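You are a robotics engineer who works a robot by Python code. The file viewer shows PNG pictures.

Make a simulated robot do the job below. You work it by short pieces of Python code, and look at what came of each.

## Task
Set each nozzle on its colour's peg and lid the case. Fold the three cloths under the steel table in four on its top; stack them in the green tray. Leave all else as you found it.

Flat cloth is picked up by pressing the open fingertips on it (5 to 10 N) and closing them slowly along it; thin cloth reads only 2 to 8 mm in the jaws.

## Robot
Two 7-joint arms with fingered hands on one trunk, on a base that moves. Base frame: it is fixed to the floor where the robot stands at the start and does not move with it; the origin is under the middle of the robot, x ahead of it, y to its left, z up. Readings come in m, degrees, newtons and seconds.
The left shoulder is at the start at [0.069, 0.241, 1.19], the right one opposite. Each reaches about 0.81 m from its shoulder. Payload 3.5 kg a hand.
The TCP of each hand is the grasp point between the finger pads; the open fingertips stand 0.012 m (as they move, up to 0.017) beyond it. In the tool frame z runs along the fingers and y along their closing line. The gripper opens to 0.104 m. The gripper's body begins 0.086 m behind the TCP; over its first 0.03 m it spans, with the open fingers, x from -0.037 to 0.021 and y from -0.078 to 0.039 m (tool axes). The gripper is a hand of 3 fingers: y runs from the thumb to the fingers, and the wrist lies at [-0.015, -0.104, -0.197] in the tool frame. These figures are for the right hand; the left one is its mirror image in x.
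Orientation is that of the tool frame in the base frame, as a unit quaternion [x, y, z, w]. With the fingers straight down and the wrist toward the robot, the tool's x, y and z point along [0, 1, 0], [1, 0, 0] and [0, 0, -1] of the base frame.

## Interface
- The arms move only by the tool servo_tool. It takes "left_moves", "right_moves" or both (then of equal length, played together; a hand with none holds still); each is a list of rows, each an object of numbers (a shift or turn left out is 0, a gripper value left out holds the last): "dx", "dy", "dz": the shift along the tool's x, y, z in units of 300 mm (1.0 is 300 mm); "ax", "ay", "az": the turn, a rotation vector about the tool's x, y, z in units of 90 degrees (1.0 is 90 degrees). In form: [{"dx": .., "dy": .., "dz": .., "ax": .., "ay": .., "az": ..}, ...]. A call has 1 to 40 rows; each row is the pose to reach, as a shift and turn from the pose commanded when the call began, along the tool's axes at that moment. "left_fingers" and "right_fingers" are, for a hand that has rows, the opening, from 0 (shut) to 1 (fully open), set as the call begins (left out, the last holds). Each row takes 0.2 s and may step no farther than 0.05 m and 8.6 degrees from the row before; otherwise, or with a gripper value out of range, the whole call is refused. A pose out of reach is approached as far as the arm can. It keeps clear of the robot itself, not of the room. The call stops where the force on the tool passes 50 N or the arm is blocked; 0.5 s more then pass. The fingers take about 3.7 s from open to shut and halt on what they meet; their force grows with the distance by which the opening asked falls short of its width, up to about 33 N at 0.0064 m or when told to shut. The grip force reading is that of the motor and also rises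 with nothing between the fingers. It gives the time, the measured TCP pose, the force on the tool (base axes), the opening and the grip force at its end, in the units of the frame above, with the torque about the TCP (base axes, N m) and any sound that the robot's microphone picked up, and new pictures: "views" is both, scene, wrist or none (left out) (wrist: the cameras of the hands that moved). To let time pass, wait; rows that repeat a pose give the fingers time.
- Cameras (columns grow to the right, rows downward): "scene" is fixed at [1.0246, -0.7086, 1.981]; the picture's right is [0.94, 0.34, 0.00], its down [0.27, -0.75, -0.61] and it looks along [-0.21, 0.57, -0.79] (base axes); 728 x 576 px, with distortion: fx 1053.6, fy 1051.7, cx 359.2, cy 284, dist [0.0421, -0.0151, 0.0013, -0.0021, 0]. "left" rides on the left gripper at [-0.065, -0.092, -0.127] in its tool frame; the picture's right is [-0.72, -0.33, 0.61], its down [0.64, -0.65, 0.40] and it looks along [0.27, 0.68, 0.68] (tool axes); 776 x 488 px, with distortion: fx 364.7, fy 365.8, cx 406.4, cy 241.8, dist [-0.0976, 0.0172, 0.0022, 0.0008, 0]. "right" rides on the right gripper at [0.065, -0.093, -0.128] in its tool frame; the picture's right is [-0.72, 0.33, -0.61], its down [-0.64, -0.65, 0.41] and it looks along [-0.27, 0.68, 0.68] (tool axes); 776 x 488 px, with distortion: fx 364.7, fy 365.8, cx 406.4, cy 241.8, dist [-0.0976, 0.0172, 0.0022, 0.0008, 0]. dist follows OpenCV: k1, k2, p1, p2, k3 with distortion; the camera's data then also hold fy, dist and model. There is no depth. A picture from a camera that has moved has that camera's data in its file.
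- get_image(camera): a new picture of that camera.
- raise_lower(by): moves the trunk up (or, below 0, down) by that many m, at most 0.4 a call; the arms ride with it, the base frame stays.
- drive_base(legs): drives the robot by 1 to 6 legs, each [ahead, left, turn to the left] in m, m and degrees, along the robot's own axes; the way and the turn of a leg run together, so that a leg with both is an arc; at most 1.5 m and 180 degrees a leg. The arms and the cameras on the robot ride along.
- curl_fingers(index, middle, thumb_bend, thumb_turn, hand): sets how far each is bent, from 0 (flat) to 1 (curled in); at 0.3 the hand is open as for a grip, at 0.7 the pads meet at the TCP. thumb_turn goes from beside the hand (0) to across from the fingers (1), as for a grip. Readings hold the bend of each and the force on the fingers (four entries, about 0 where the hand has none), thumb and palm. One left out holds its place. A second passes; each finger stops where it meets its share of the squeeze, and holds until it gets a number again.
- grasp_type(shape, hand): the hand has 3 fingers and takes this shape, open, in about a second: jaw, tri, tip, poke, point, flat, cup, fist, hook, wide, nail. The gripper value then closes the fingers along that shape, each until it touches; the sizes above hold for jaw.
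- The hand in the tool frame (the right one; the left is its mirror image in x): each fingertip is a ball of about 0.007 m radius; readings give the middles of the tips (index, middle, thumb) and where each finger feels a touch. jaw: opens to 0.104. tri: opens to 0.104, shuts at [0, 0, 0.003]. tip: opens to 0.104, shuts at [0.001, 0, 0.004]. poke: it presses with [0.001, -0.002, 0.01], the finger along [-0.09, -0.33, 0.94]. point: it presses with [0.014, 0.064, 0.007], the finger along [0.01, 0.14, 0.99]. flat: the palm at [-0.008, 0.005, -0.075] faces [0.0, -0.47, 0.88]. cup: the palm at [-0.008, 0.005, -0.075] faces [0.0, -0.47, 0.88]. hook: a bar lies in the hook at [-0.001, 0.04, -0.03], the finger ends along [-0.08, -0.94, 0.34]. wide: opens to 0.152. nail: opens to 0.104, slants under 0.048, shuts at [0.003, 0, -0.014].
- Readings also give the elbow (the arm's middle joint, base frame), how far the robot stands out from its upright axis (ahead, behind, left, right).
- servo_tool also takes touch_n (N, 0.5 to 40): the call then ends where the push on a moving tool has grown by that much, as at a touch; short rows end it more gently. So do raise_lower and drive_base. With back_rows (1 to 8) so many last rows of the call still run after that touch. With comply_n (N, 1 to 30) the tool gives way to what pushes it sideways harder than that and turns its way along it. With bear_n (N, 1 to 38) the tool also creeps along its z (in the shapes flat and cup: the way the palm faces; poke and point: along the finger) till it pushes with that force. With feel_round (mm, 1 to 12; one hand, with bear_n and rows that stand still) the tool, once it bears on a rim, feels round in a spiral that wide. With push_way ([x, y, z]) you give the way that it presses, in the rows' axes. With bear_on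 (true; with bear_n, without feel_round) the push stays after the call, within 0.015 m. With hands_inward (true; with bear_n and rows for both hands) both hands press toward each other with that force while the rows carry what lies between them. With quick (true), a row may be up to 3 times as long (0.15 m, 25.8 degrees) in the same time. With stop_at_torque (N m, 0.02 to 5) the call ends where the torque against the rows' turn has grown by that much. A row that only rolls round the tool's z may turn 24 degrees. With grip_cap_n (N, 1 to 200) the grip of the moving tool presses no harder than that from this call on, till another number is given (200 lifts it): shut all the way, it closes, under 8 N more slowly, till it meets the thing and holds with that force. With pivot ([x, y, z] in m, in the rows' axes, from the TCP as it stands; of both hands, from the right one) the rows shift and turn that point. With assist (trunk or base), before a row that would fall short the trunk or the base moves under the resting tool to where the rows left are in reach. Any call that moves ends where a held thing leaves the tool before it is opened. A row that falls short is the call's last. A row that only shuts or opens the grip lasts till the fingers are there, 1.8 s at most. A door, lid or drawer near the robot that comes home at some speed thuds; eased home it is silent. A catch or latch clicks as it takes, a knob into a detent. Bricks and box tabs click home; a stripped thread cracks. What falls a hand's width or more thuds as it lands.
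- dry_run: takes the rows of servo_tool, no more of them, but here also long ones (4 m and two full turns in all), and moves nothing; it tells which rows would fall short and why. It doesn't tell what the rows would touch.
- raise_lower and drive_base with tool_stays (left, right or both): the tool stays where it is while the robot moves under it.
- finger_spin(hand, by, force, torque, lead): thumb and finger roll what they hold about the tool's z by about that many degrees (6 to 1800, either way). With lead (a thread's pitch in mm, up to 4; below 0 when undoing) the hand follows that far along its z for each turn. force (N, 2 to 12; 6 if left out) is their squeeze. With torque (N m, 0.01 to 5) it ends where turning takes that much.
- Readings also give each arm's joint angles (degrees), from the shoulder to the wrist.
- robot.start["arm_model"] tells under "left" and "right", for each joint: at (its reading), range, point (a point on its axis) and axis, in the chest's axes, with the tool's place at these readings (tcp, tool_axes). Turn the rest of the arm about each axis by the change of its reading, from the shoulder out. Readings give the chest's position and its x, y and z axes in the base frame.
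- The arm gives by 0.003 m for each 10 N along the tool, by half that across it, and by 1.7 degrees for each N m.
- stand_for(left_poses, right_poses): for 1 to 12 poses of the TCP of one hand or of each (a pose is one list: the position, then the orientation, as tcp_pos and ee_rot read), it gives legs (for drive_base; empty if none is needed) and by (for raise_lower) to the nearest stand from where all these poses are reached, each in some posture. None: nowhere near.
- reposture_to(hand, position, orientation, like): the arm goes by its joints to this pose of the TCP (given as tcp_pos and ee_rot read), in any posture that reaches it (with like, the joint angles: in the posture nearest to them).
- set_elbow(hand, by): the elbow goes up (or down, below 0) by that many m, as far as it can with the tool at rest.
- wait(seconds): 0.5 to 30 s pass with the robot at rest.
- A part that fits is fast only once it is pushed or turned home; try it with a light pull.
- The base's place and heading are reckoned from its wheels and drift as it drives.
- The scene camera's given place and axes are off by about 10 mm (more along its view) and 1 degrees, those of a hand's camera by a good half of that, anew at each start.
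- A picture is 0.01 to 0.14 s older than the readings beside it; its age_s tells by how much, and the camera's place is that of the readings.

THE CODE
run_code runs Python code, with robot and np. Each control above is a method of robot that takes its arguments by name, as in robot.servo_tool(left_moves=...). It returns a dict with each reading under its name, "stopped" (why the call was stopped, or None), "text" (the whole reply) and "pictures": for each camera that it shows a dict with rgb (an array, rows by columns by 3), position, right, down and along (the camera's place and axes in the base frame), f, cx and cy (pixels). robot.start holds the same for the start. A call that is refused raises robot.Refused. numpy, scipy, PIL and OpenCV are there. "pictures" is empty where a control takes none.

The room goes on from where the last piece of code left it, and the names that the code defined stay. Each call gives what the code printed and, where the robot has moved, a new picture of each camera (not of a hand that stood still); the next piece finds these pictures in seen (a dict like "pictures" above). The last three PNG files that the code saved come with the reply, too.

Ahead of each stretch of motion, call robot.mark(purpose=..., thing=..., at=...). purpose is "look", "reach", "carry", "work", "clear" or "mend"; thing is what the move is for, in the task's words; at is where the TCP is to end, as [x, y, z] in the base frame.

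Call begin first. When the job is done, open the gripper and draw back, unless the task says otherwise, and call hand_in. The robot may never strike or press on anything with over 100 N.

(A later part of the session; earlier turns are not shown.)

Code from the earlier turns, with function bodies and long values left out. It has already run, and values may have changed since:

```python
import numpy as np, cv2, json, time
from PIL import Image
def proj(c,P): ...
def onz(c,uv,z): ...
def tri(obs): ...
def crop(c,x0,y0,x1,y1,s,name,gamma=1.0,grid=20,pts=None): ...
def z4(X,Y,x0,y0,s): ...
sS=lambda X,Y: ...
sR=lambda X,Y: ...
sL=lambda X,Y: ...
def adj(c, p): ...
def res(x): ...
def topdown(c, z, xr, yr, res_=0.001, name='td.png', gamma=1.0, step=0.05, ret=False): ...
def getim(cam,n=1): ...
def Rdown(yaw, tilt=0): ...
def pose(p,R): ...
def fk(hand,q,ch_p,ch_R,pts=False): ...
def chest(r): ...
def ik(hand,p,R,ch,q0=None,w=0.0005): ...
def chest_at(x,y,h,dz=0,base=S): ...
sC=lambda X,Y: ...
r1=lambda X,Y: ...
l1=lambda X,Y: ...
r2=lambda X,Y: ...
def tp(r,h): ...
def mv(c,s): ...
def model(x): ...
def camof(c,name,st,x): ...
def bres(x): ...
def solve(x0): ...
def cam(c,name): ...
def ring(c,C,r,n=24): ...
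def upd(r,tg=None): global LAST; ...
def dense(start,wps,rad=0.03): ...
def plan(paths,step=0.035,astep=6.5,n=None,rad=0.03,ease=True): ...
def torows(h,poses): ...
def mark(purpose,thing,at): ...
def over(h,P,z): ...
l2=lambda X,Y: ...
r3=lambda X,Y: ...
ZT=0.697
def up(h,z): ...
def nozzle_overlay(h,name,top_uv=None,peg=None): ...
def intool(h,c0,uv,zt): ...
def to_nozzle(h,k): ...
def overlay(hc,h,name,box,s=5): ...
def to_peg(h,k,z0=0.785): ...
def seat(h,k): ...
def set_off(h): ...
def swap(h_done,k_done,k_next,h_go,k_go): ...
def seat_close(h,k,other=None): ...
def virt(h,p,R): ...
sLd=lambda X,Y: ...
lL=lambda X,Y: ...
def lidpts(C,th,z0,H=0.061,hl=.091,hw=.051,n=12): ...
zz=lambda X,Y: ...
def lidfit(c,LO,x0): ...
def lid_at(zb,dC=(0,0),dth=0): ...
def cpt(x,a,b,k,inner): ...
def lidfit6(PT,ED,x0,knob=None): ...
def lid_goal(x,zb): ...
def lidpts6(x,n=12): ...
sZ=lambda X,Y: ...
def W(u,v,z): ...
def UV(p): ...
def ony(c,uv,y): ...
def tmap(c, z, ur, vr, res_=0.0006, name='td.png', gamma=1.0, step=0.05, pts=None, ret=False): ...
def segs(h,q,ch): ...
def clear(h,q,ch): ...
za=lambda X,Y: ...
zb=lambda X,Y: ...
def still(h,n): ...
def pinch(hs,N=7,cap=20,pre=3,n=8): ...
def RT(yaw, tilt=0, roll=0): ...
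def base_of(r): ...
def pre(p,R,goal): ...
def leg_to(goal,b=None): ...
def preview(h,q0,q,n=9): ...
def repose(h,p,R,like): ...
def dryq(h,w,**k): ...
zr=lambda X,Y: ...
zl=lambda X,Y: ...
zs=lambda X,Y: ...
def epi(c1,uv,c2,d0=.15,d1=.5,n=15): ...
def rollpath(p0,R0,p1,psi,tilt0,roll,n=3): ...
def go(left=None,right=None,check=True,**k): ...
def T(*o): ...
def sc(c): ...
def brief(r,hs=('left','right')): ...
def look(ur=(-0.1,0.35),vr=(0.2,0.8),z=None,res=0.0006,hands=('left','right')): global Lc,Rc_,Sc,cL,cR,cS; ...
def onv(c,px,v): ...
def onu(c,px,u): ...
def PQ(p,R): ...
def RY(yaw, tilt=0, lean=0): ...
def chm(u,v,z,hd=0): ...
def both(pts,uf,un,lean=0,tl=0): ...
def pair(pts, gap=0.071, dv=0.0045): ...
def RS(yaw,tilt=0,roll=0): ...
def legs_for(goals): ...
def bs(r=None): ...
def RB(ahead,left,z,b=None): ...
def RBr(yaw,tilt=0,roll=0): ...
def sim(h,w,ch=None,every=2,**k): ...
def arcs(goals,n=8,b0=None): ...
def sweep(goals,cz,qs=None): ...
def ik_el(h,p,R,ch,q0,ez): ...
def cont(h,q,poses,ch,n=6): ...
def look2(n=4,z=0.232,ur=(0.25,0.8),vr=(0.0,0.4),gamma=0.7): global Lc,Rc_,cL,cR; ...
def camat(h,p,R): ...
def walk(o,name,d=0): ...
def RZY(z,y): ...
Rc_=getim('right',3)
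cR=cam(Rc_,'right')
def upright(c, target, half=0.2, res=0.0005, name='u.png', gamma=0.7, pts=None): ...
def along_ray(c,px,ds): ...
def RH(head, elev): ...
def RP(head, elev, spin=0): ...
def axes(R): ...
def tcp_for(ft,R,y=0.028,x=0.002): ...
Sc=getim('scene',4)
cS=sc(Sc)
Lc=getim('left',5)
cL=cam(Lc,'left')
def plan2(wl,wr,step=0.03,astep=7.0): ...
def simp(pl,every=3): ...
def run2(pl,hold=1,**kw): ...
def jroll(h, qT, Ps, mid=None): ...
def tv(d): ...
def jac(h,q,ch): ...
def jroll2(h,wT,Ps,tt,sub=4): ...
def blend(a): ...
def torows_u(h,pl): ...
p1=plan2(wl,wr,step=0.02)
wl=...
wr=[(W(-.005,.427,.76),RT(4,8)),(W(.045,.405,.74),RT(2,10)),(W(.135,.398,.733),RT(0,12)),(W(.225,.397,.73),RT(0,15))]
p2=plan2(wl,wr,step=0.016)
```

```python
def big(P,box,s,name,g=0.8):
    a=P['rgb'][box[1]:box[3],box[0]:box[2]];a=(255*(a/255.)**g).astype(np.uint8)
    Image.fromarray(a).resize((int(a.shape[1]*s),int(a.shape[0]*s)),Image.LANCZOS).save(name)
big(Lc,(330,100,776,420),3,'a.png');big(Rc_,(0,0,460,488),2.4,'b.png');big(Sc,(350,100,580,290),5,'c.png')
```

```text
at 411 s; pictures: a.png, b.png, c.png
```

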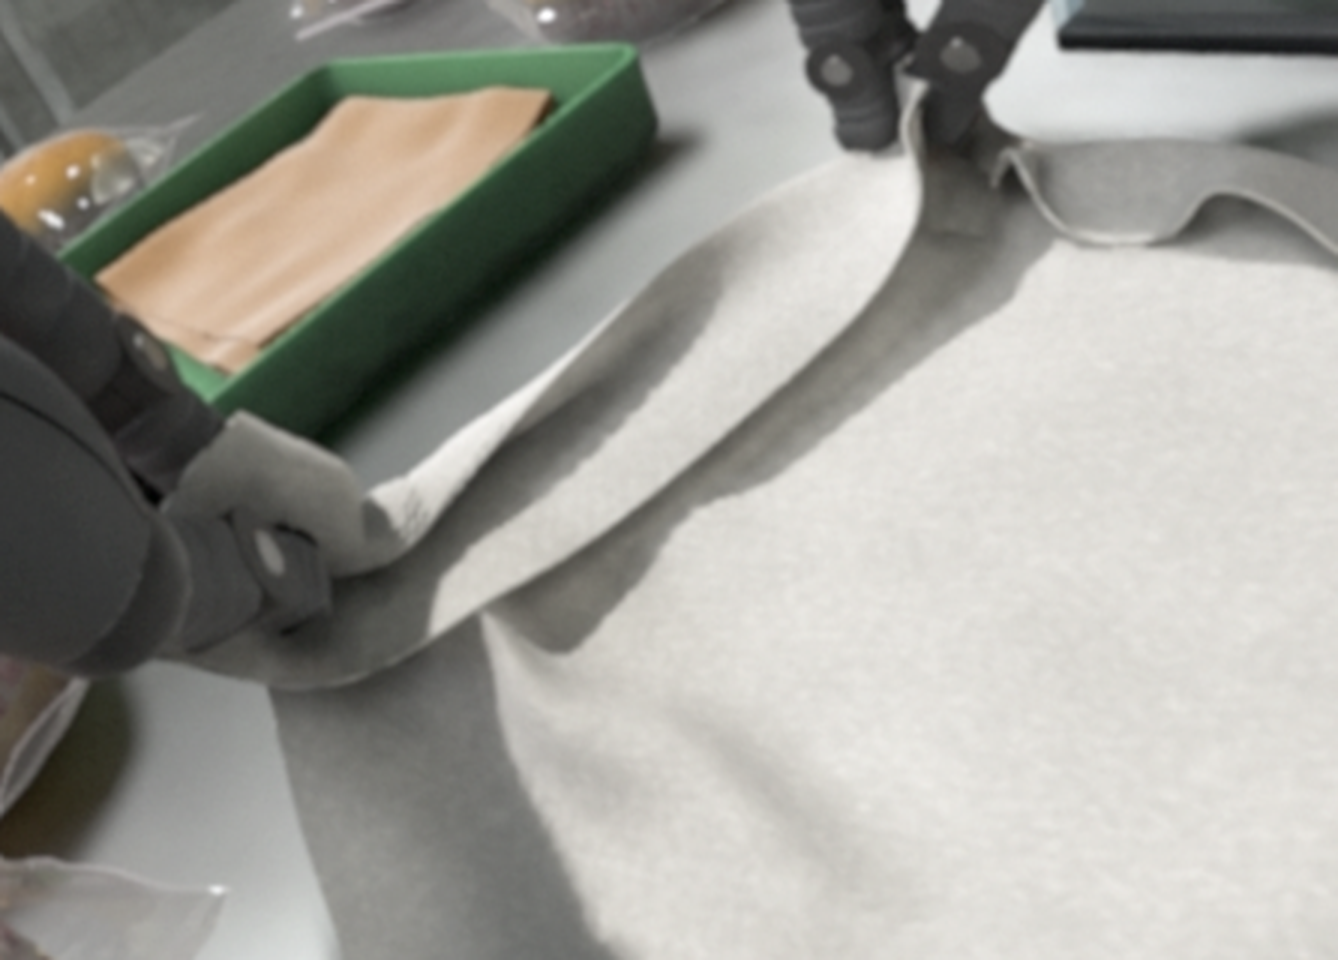

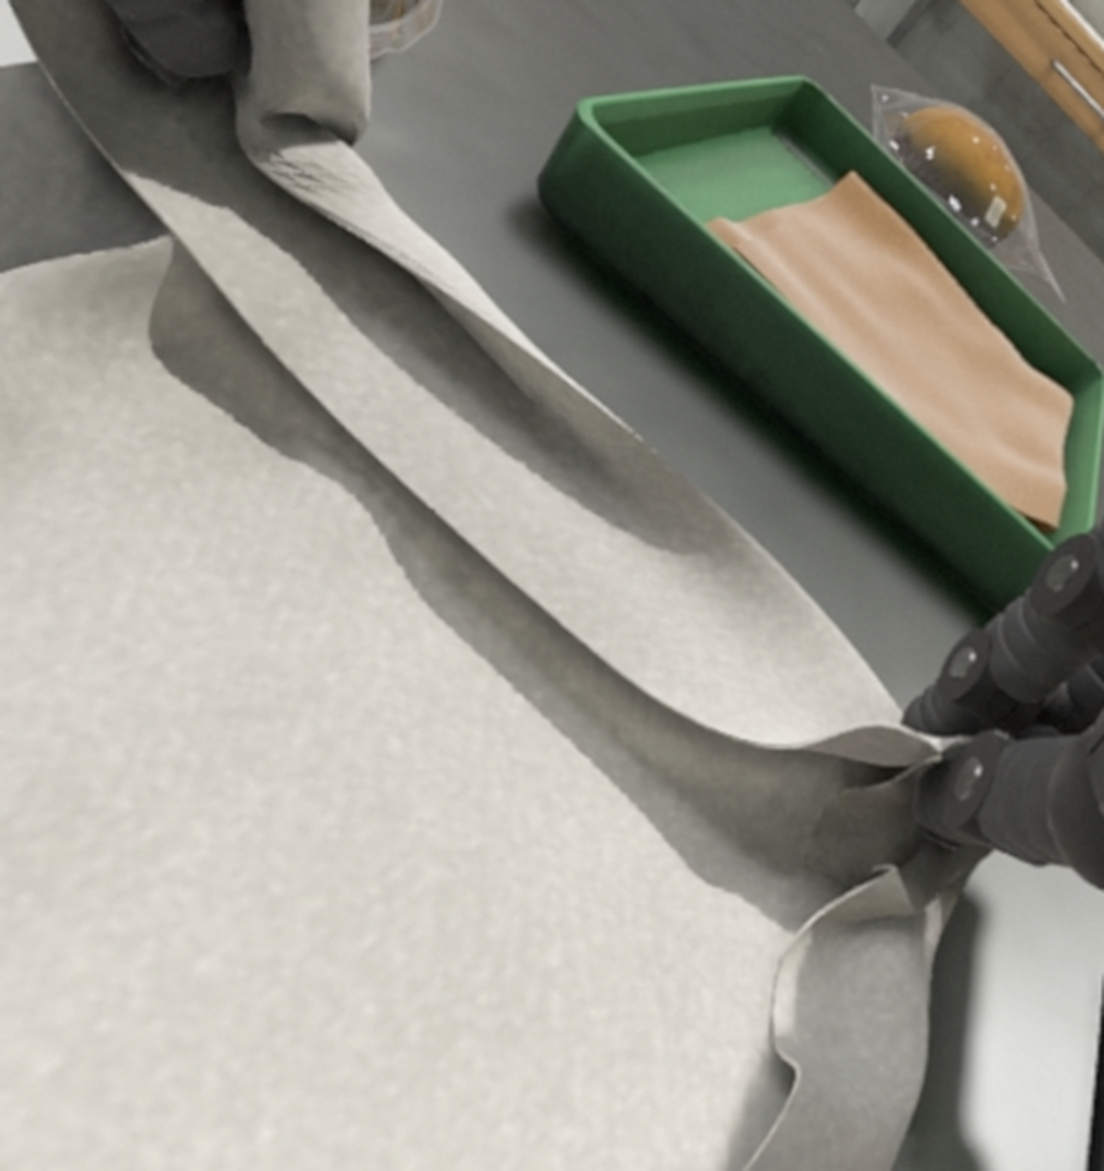

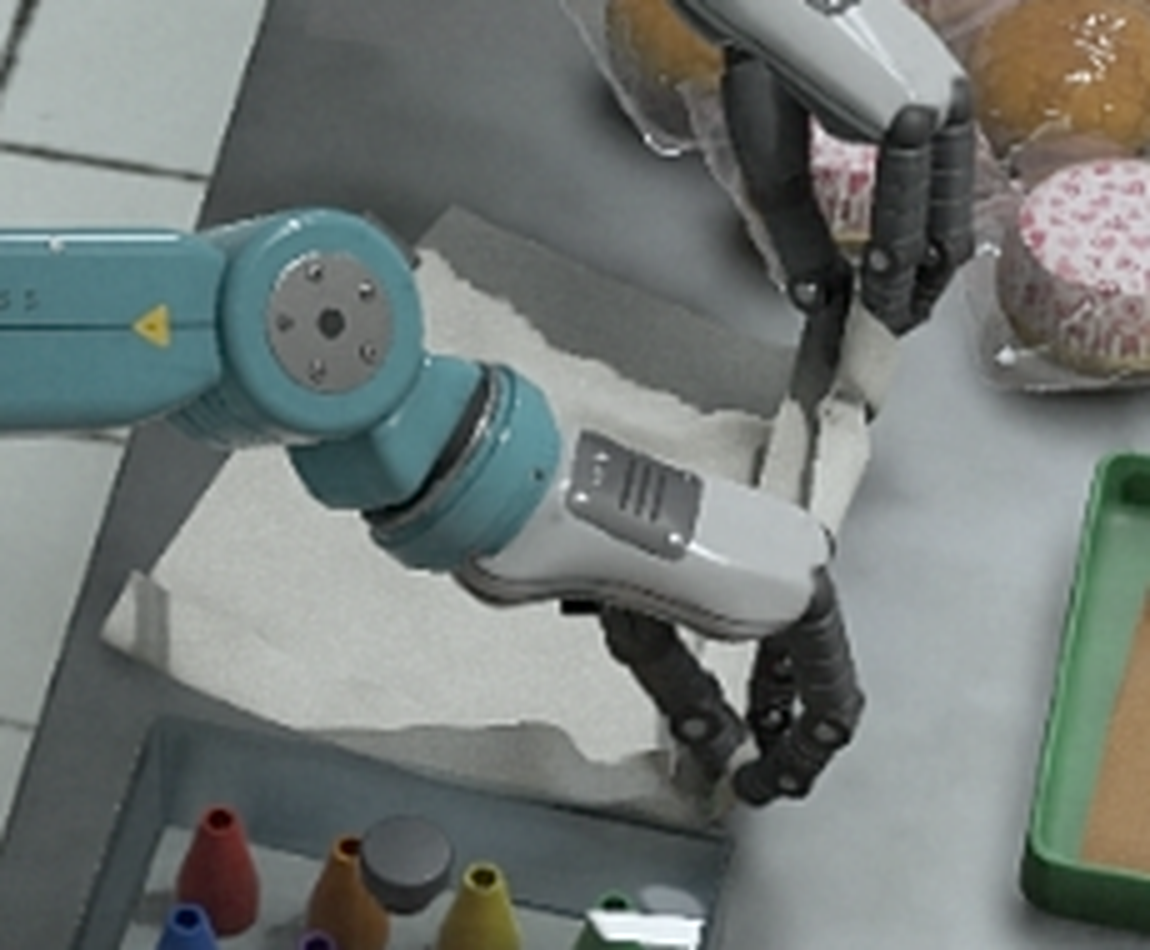

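```python
mark('work','grey cloth: draw it fully onto the top',W(.25,.402,.728))
go(right=[(W(.25,.402,.728),RT(0,17))],step=0.01)
mark('clear','grey cloth: let go',W(.245,.565,.79))
go(left=[(W(.234,.569,.744),RT(-25,20,-15)),(W(.238,.566,.76),RT(-24,20,-12)),(W(.238,.562,.80),RT(-20,18,-8))],right=[(W(.25,.402,.73),RT(0,17)),(W(.25,.402,.738),RT(0,16)),(W(.245,.402,.765),RT(0,12))],lf=0.42,rf=0.42,n=11,hold=1)
look()
big(Lc,(330,100,776,488),2.5,'a.png')
```

```text
t 412.5 stopped: None
  right uv [0.2506 0.4013 0.7277] F [0.0, 0.5, 0.0] gap 0.0 grip 19.9 q [ 48.  -5. -51.  27. -27. -26.  76.]
t 415.2 stopped: None
  left uv [0.2387 0.5622 0.8   ] F [0.0, 0.0, -0.5] gap 0.0414 grip 0.1 q [ 66.  21. -95.  60.  10. -17.  81.]
  right uv [0.2458 0.4006 0.7647] F [0.2, -0.1, -0.4] gap 0.0429 grip 0.1 q [ 49.   3. -56.  47.  -6. -41.  60.]
at 415 s; pictures: scene, right, left, td.png, lr.png, a.png
```

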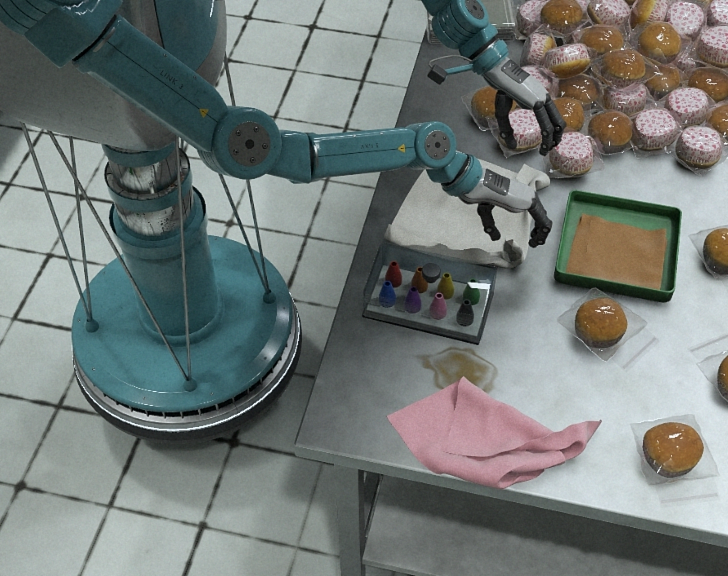

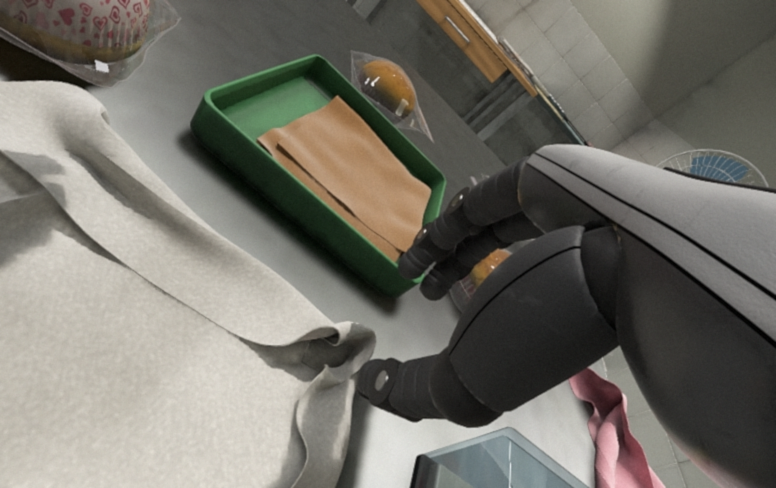

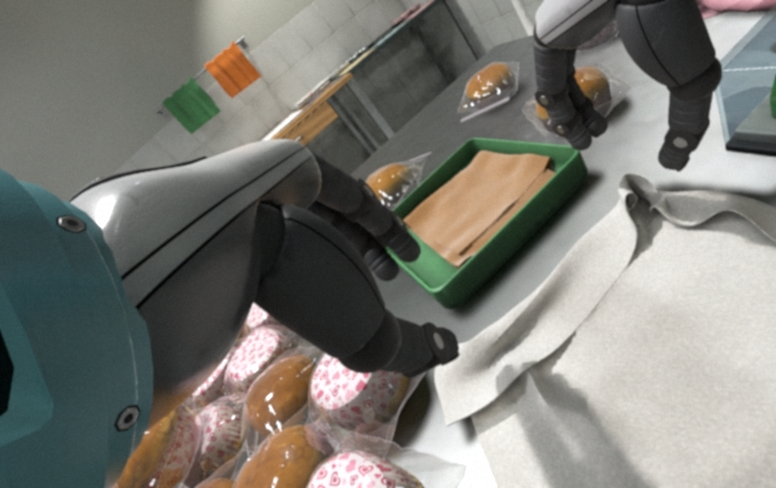

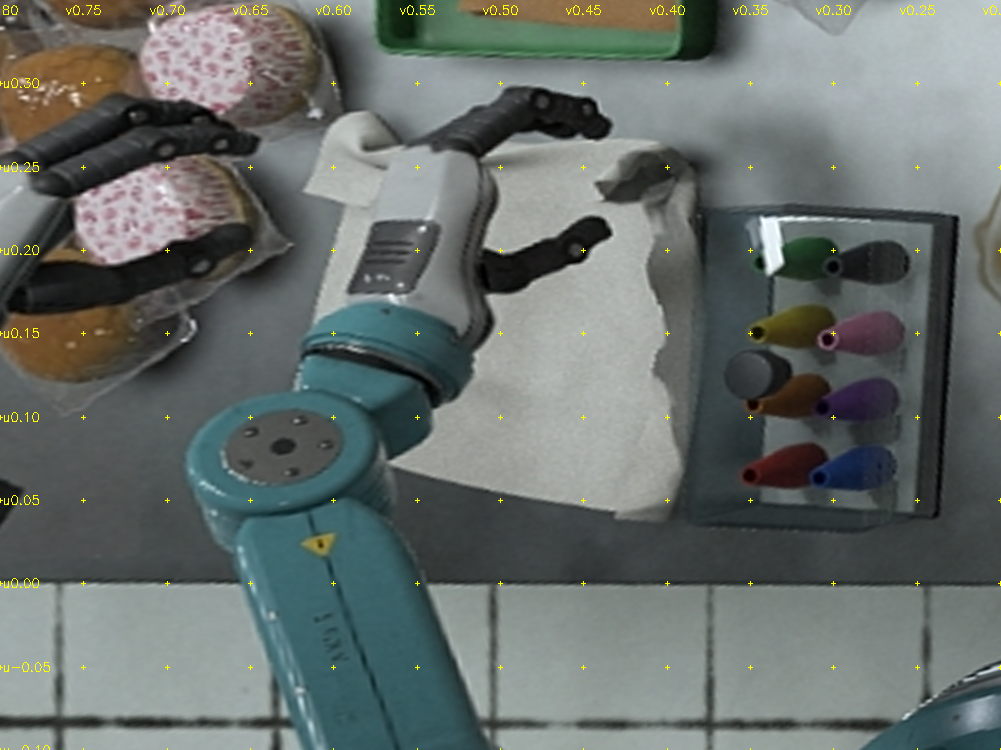

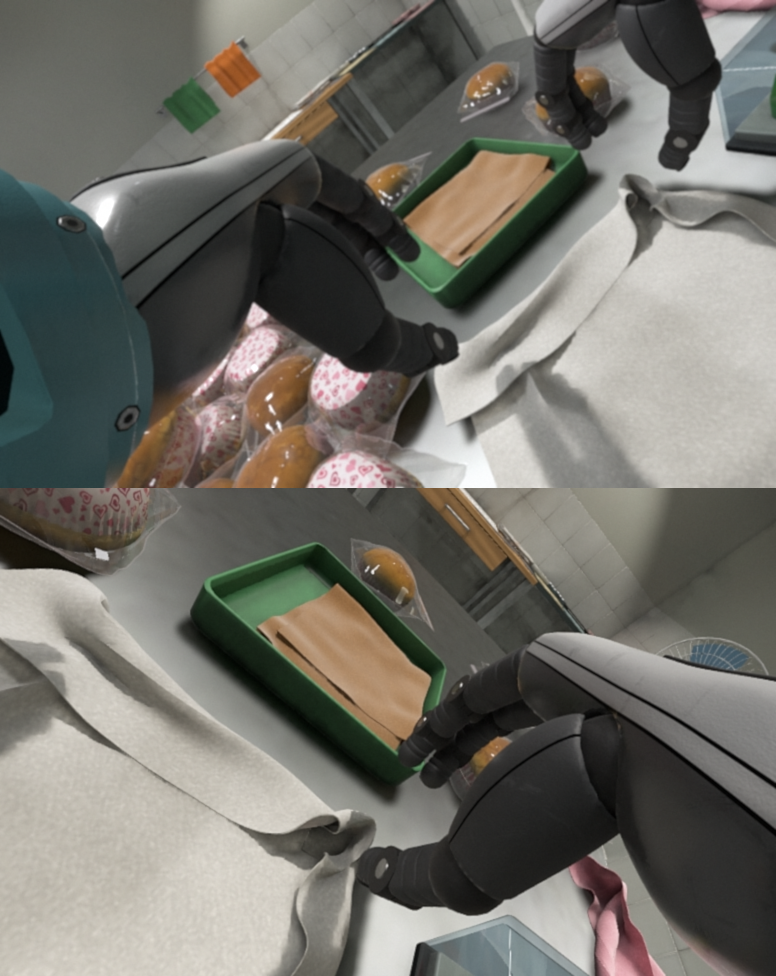

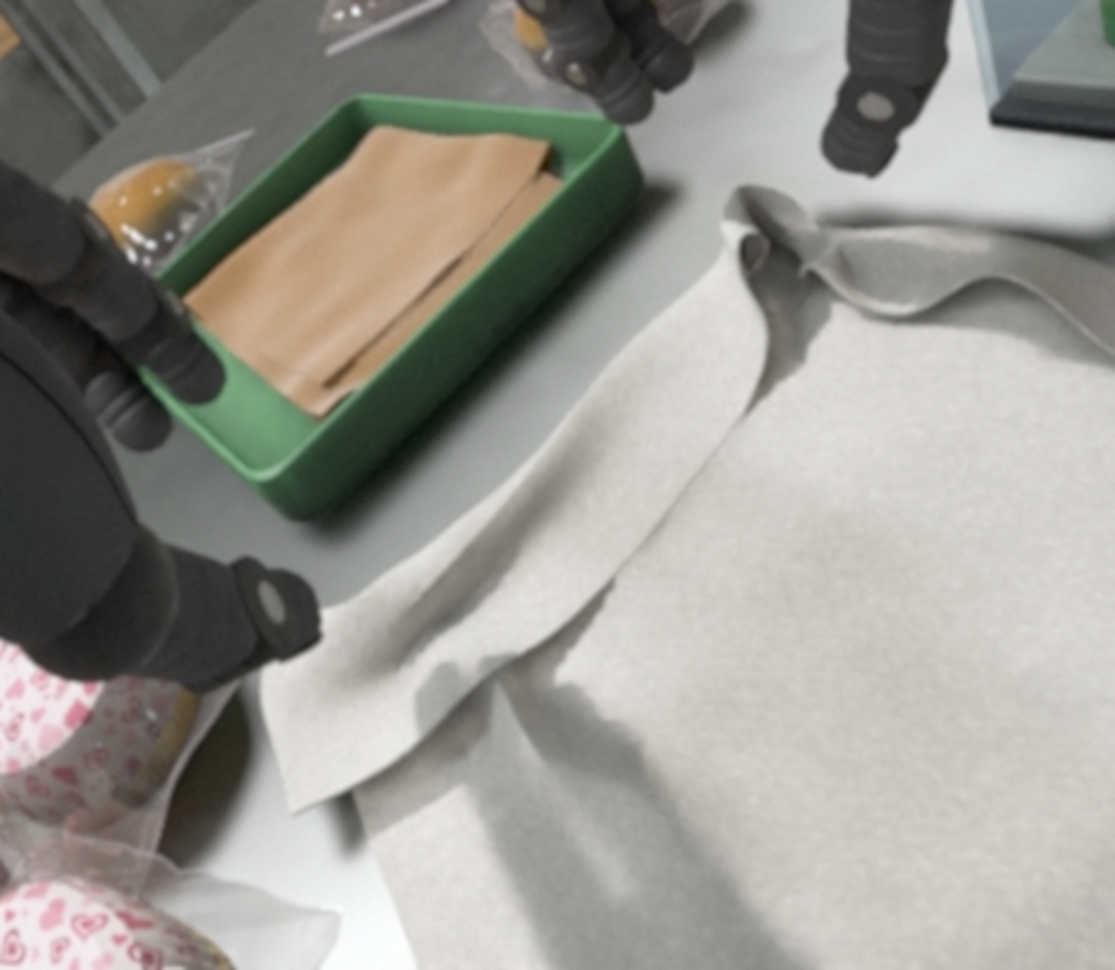

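```python
big(Sc,(370,130,570,290),6,'c.png')
tmap(cL,ZT+0.002,(0.1,0.32),(0.33,0.66),0.0004,'a.png')
tmap(cR,ZT+0.002,(0.1,0.32),(0.33,0.66),0.0004,'b.png')
print('B',T((cL,(447.5,424.5)),(cS,(521.5,176))))
```

```text
B (array([0.2412, 0.5984, 0.6967]), [0.0097, 0.0097])
at 415 s; pictures: c.png, a.png, b.png
```

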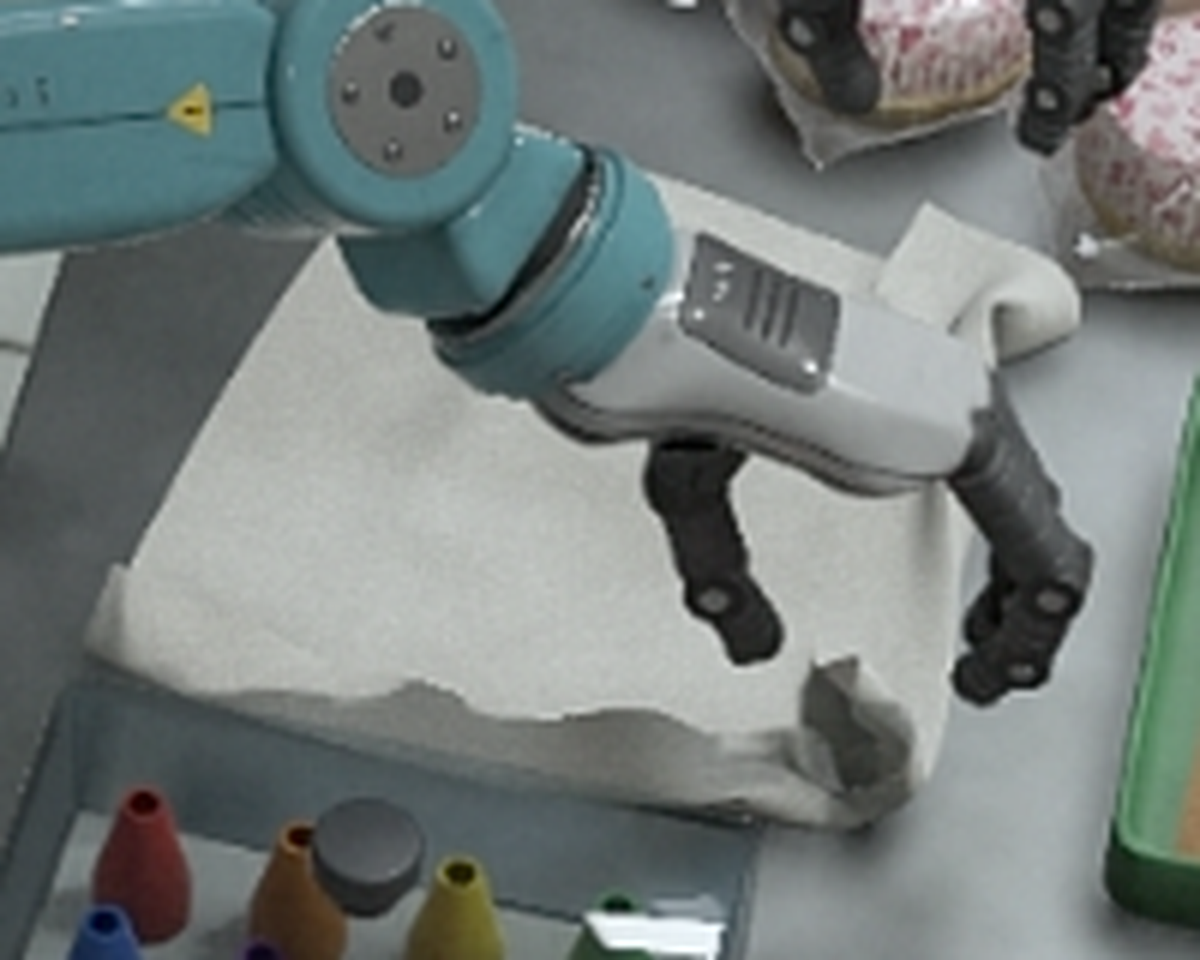

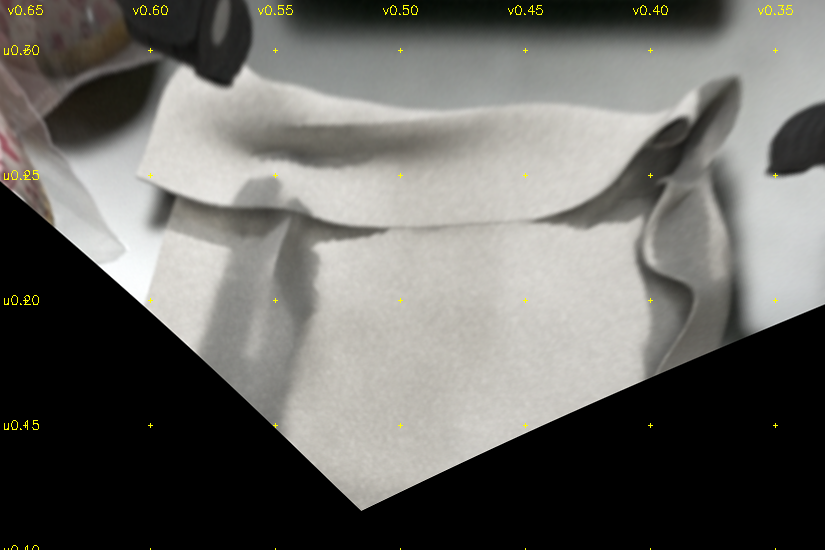

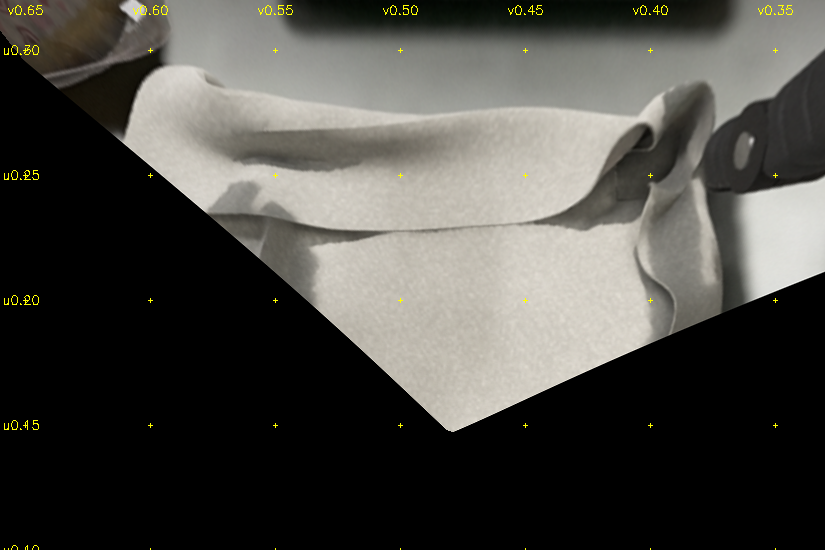

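```python
for px in ((415,682),(530,718),(620,710),(720,735),(230,693)):
    p=(px[0]/6+370,px[1]/6+130);print(px,UV(onz(cS,p,0.718)).round(3),UV(onz(cS,p,0.706)).round(3))
for px in ((90,650),(200,700),(400,748),(650,808),(115,565),(135,568),(335,238)):
    p=(px[0]/6+370,px[1]/6+130);print('hinge/hem',px,UV(onz(cS,p,0.703)).round(3),UV(onz(cS,p,0.699)).round(3))
print('B',T((cL,(447.5,424.5)),(cS,(525,164.2))))
wl=[(W(.21,.585,.795),RT(-17,10,-4)),(W(.185,.598,.78),RT(-15,3)),(W(.175,.598,.765),RT(-15,0)),(W(.175,.594,.75),RT(-15,0))]
wr=[(W(.20,.418,.762),RT(0,6)),(W(.166,.427,.738),RT(-2,0)),(W(.162,.423,.7175),RT(-3,0)),(W(.16,.382,.7175),RT(-5,0))]
p3=plan2(wl,wr,step=0.012);simp(p3,5)
```

```text
(415, 682) [0.13  0.389 0.718] [0.129 0.399 0.706]
(530, 718) [0.162 0.384 0.718] [0.161 0.394 0.706]
(620, 710) [0.184 0.392 0.718] [0.183 0.402 0.706]
(720, 735) [0.211 0.389 0.718] [0.211 0.399 0.706]
(230, 693) [0.083 0.374 0.718] [0.082 0.385 0.706]
hinge/hem (90, 650) [0.042 0.394 0.703] [0.041 0.397 0.699]
hinge/hem (200, 700) [0.074 0.383 0.703] [0.073 0.386 0.699]
hinge/hem (400, 748) [0.129 0.378 0.703] [0.128 0.382 0.699]
hinge/hem (650, 808) [0.196 0.373 0.703] [0.196 0.376 0.699]
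hinge/hem (115, 565) [0.042 0.425 0.703] [0.041 0.428 0.699]
hinge/hem (135, 568) [0.047 0.425 0.703] [0.046 0.429 0.699]
hinge/hem (335, 238) [0.076 0.56  0.703] [0.075 0.564 0.699]
B (array([0.2384, 0.6017, 0.7122]), [0.0007, 0.0007])
l 0 [ 66  22 -97  62  12 -19  81] [-0.09  0.8   1.09] 0.0 (0.121, 'hand0')
l 5 [  73   25 -106   70   25  -29   76] [-0.08  0.82  1.12] 0.0 (0.119, 'hand0')
l 10 [  74   23 -111   70   35  -34   71] [-0.08  0.81  1.12] 0.0 (0.094, 'hand0')
l 15 [  72   21 -111   66   35  -32   71] [-0.08  0.8   1.11] 0.0 (0.078, 'hand0')
r 0 [ 48   3 -56  49  -5 -43  60] [-0.12  0.24  1.02] 0.0 (0.09, 'hand0')
r 5 [ 44   5 -56  60   0 -55  57] [-0.14  0.23  1.01] 0.0 (0.086, 'hand0')
r 10 [ 42   3 -56  55  -1 -54  60] [-0.15  0.25  1.  ] 0.0 (0.046, 'hand0')
r 15 [ 39   9 -55  61   1 -55  59] [-0.16  0.21  1.  ] 0.0 (0.045, 'hand0')
sep [0.165, 0.166, 0.168, 0.169, 0.17, 0.172, 0.174, 0.176, 0.177, 0.179, 0.182, 0.184, 0.191, 0.201, 0.21, 0.215]
every row is in reach
at 415 s; pictures: scene
```

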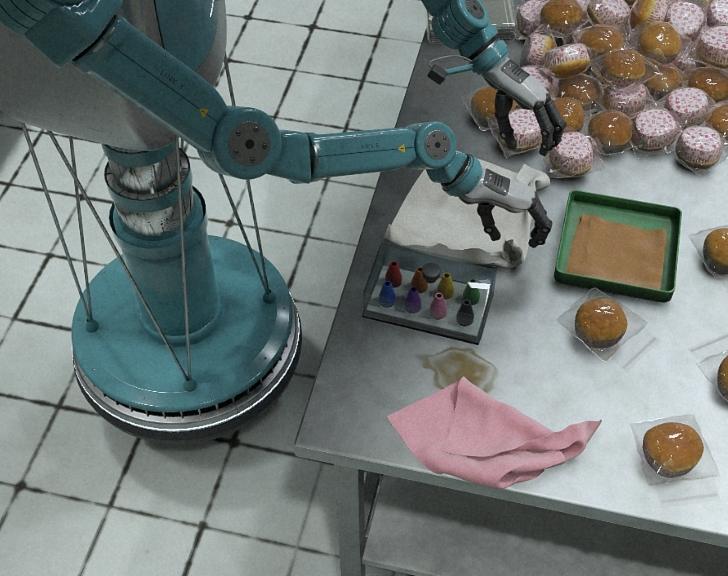

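```python
wr=[(W(.20,.418,.762),RT(0,6)),(W(.166,.425,.738),RT(-2,0)),(W(.162,.42,.7165),RT(-3,0)),(W(.16,.374,.7165),RT(-5,0))]
p3=plan2(wl,wr,step=0.011)
mark('reach','grey cloth: middle of its side hems',W(.16,.374,.7165))
r=run2(p3,hold=1)
look()
big(Sc,(370,130,570,290),6,'c.png')
```

```text
t 419.4 stopped: None
  left uv [0.1756 0.5944 0.75  ] F [-0.1, 0.1, 0.9] gap 0.0414 grip 0.2 q [  72.   20. -111.   66.   34.  -32.   72.]
  right uv [0.1605 0.3728 0.7161] F [-0.1, 0.2, 0.5] gap 0.0429 grip 0.1 q [ 39.  10. -54.  62.   1. -54.  59.]
at 419 s; pictures: scene, right, left, td.png, lr.png, c.png
```

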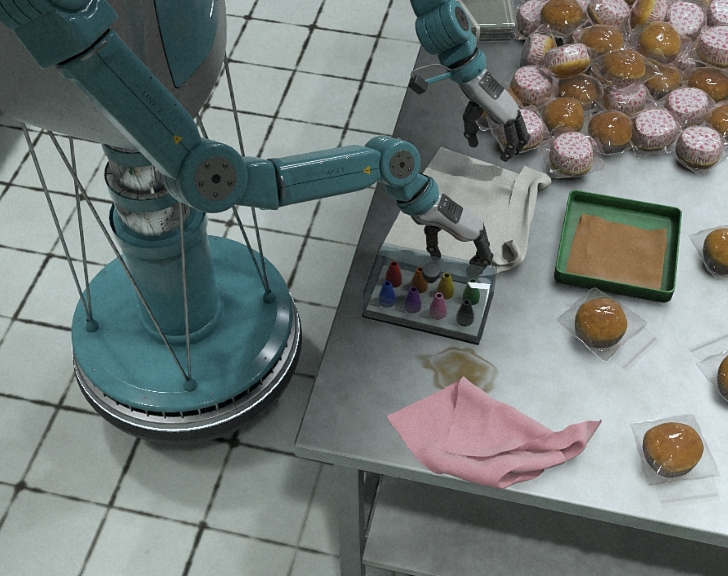

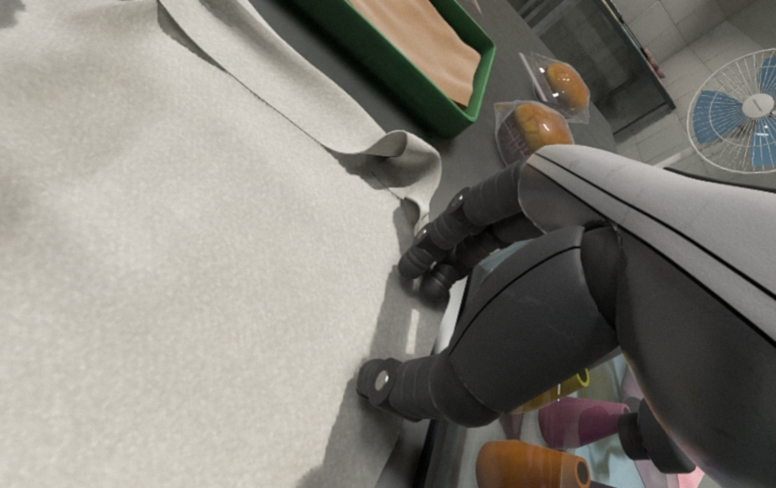

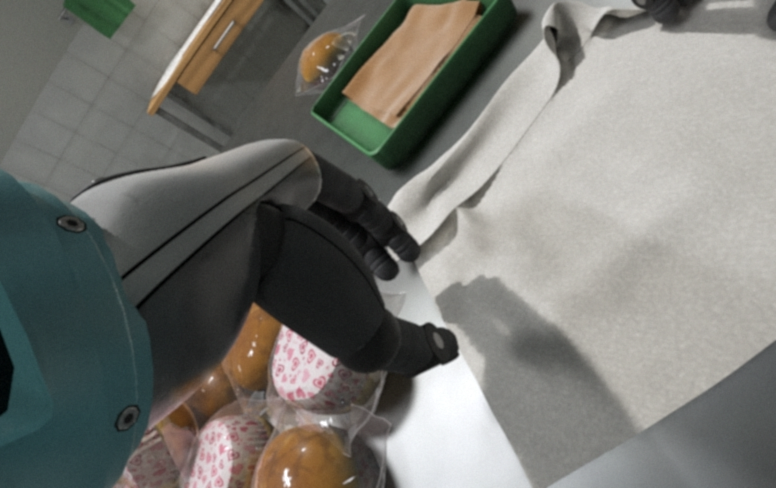

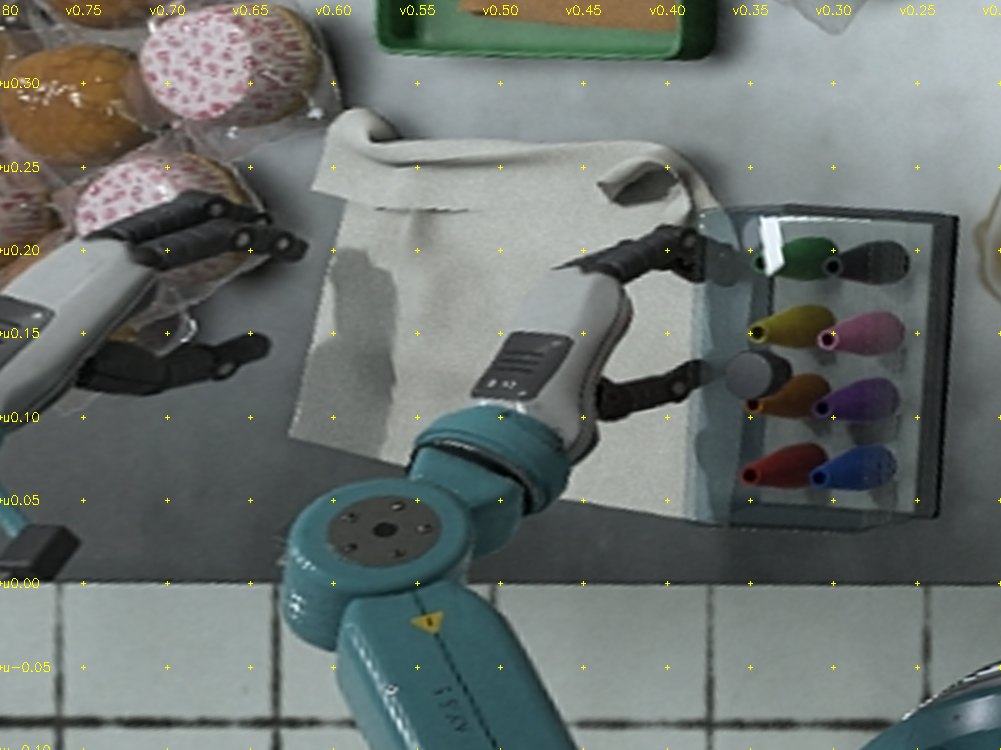

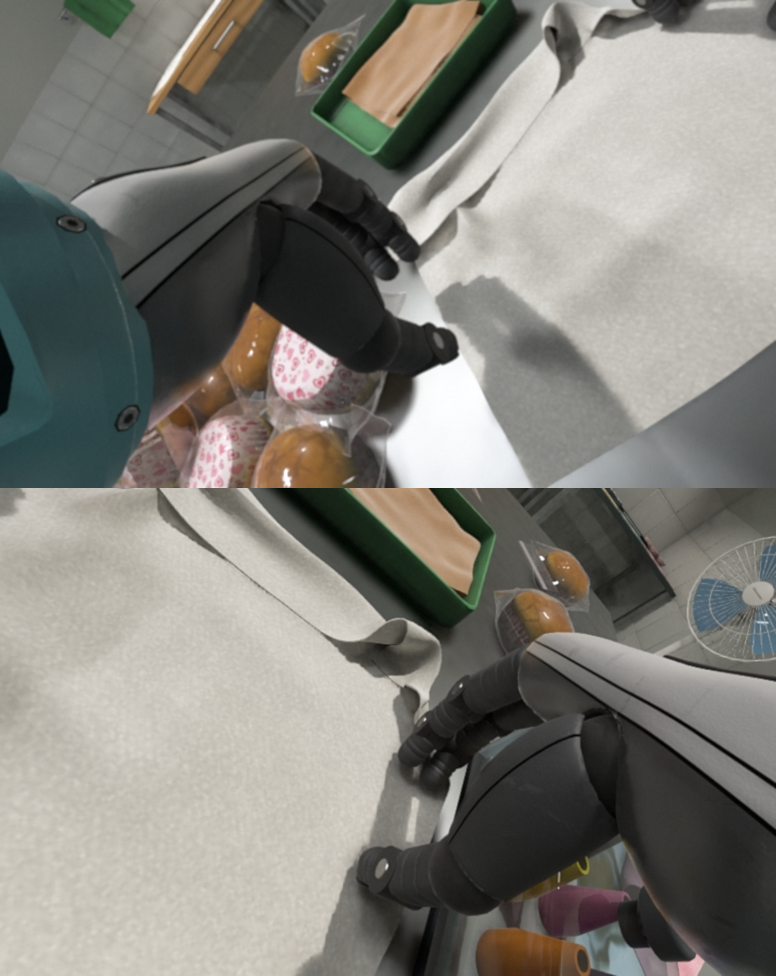

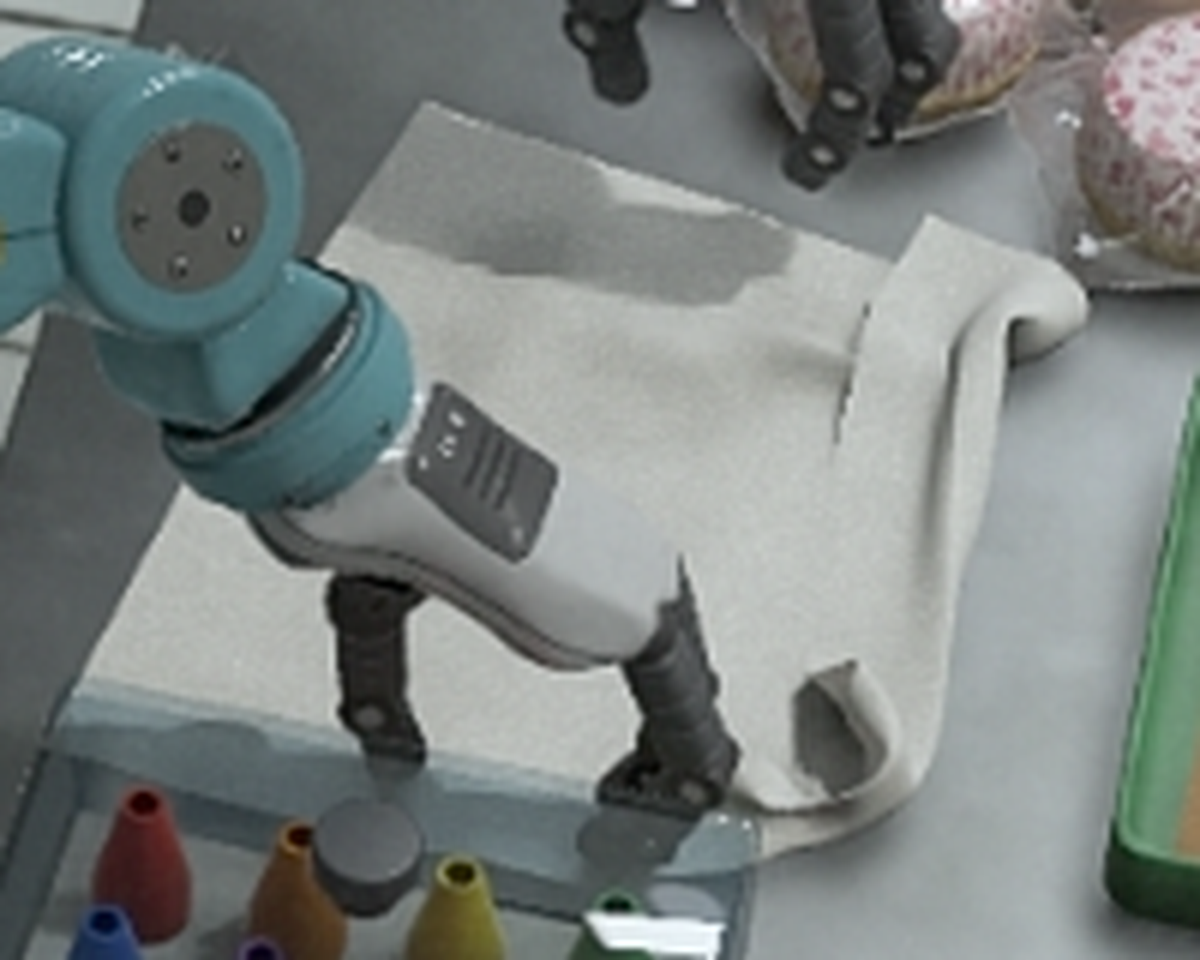

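```python
mark('reach','grey cloth: middle of its left hem',W(.2,.578,.7155))
go(left=[(W(.177,.585,.727),RT(-14,0)),(W(.18,.583,.716),RT(-13,0)),(W(.2,.578,.7155),RT(-13,0))],step=0.009,rad=0.008,hold=1)
look()
tmap(cR,ZT+0.002,(0.08,0.30),(0.33,0.66),0.0004,'b.png')
big(Lc,(300,130,600,430),3,'a.png')
```

```text
t 421.2 stopped: None
  left uv [0.2006 0.5781 0.7158] F [-0.5, -0.6, 0.4] gap 0.0414 grip 0.0 q [  67.    9. -112.   44.   44.  -25.   63.]
at 421 s; pictures: scene, left, lr.png, b.png, a.png
```

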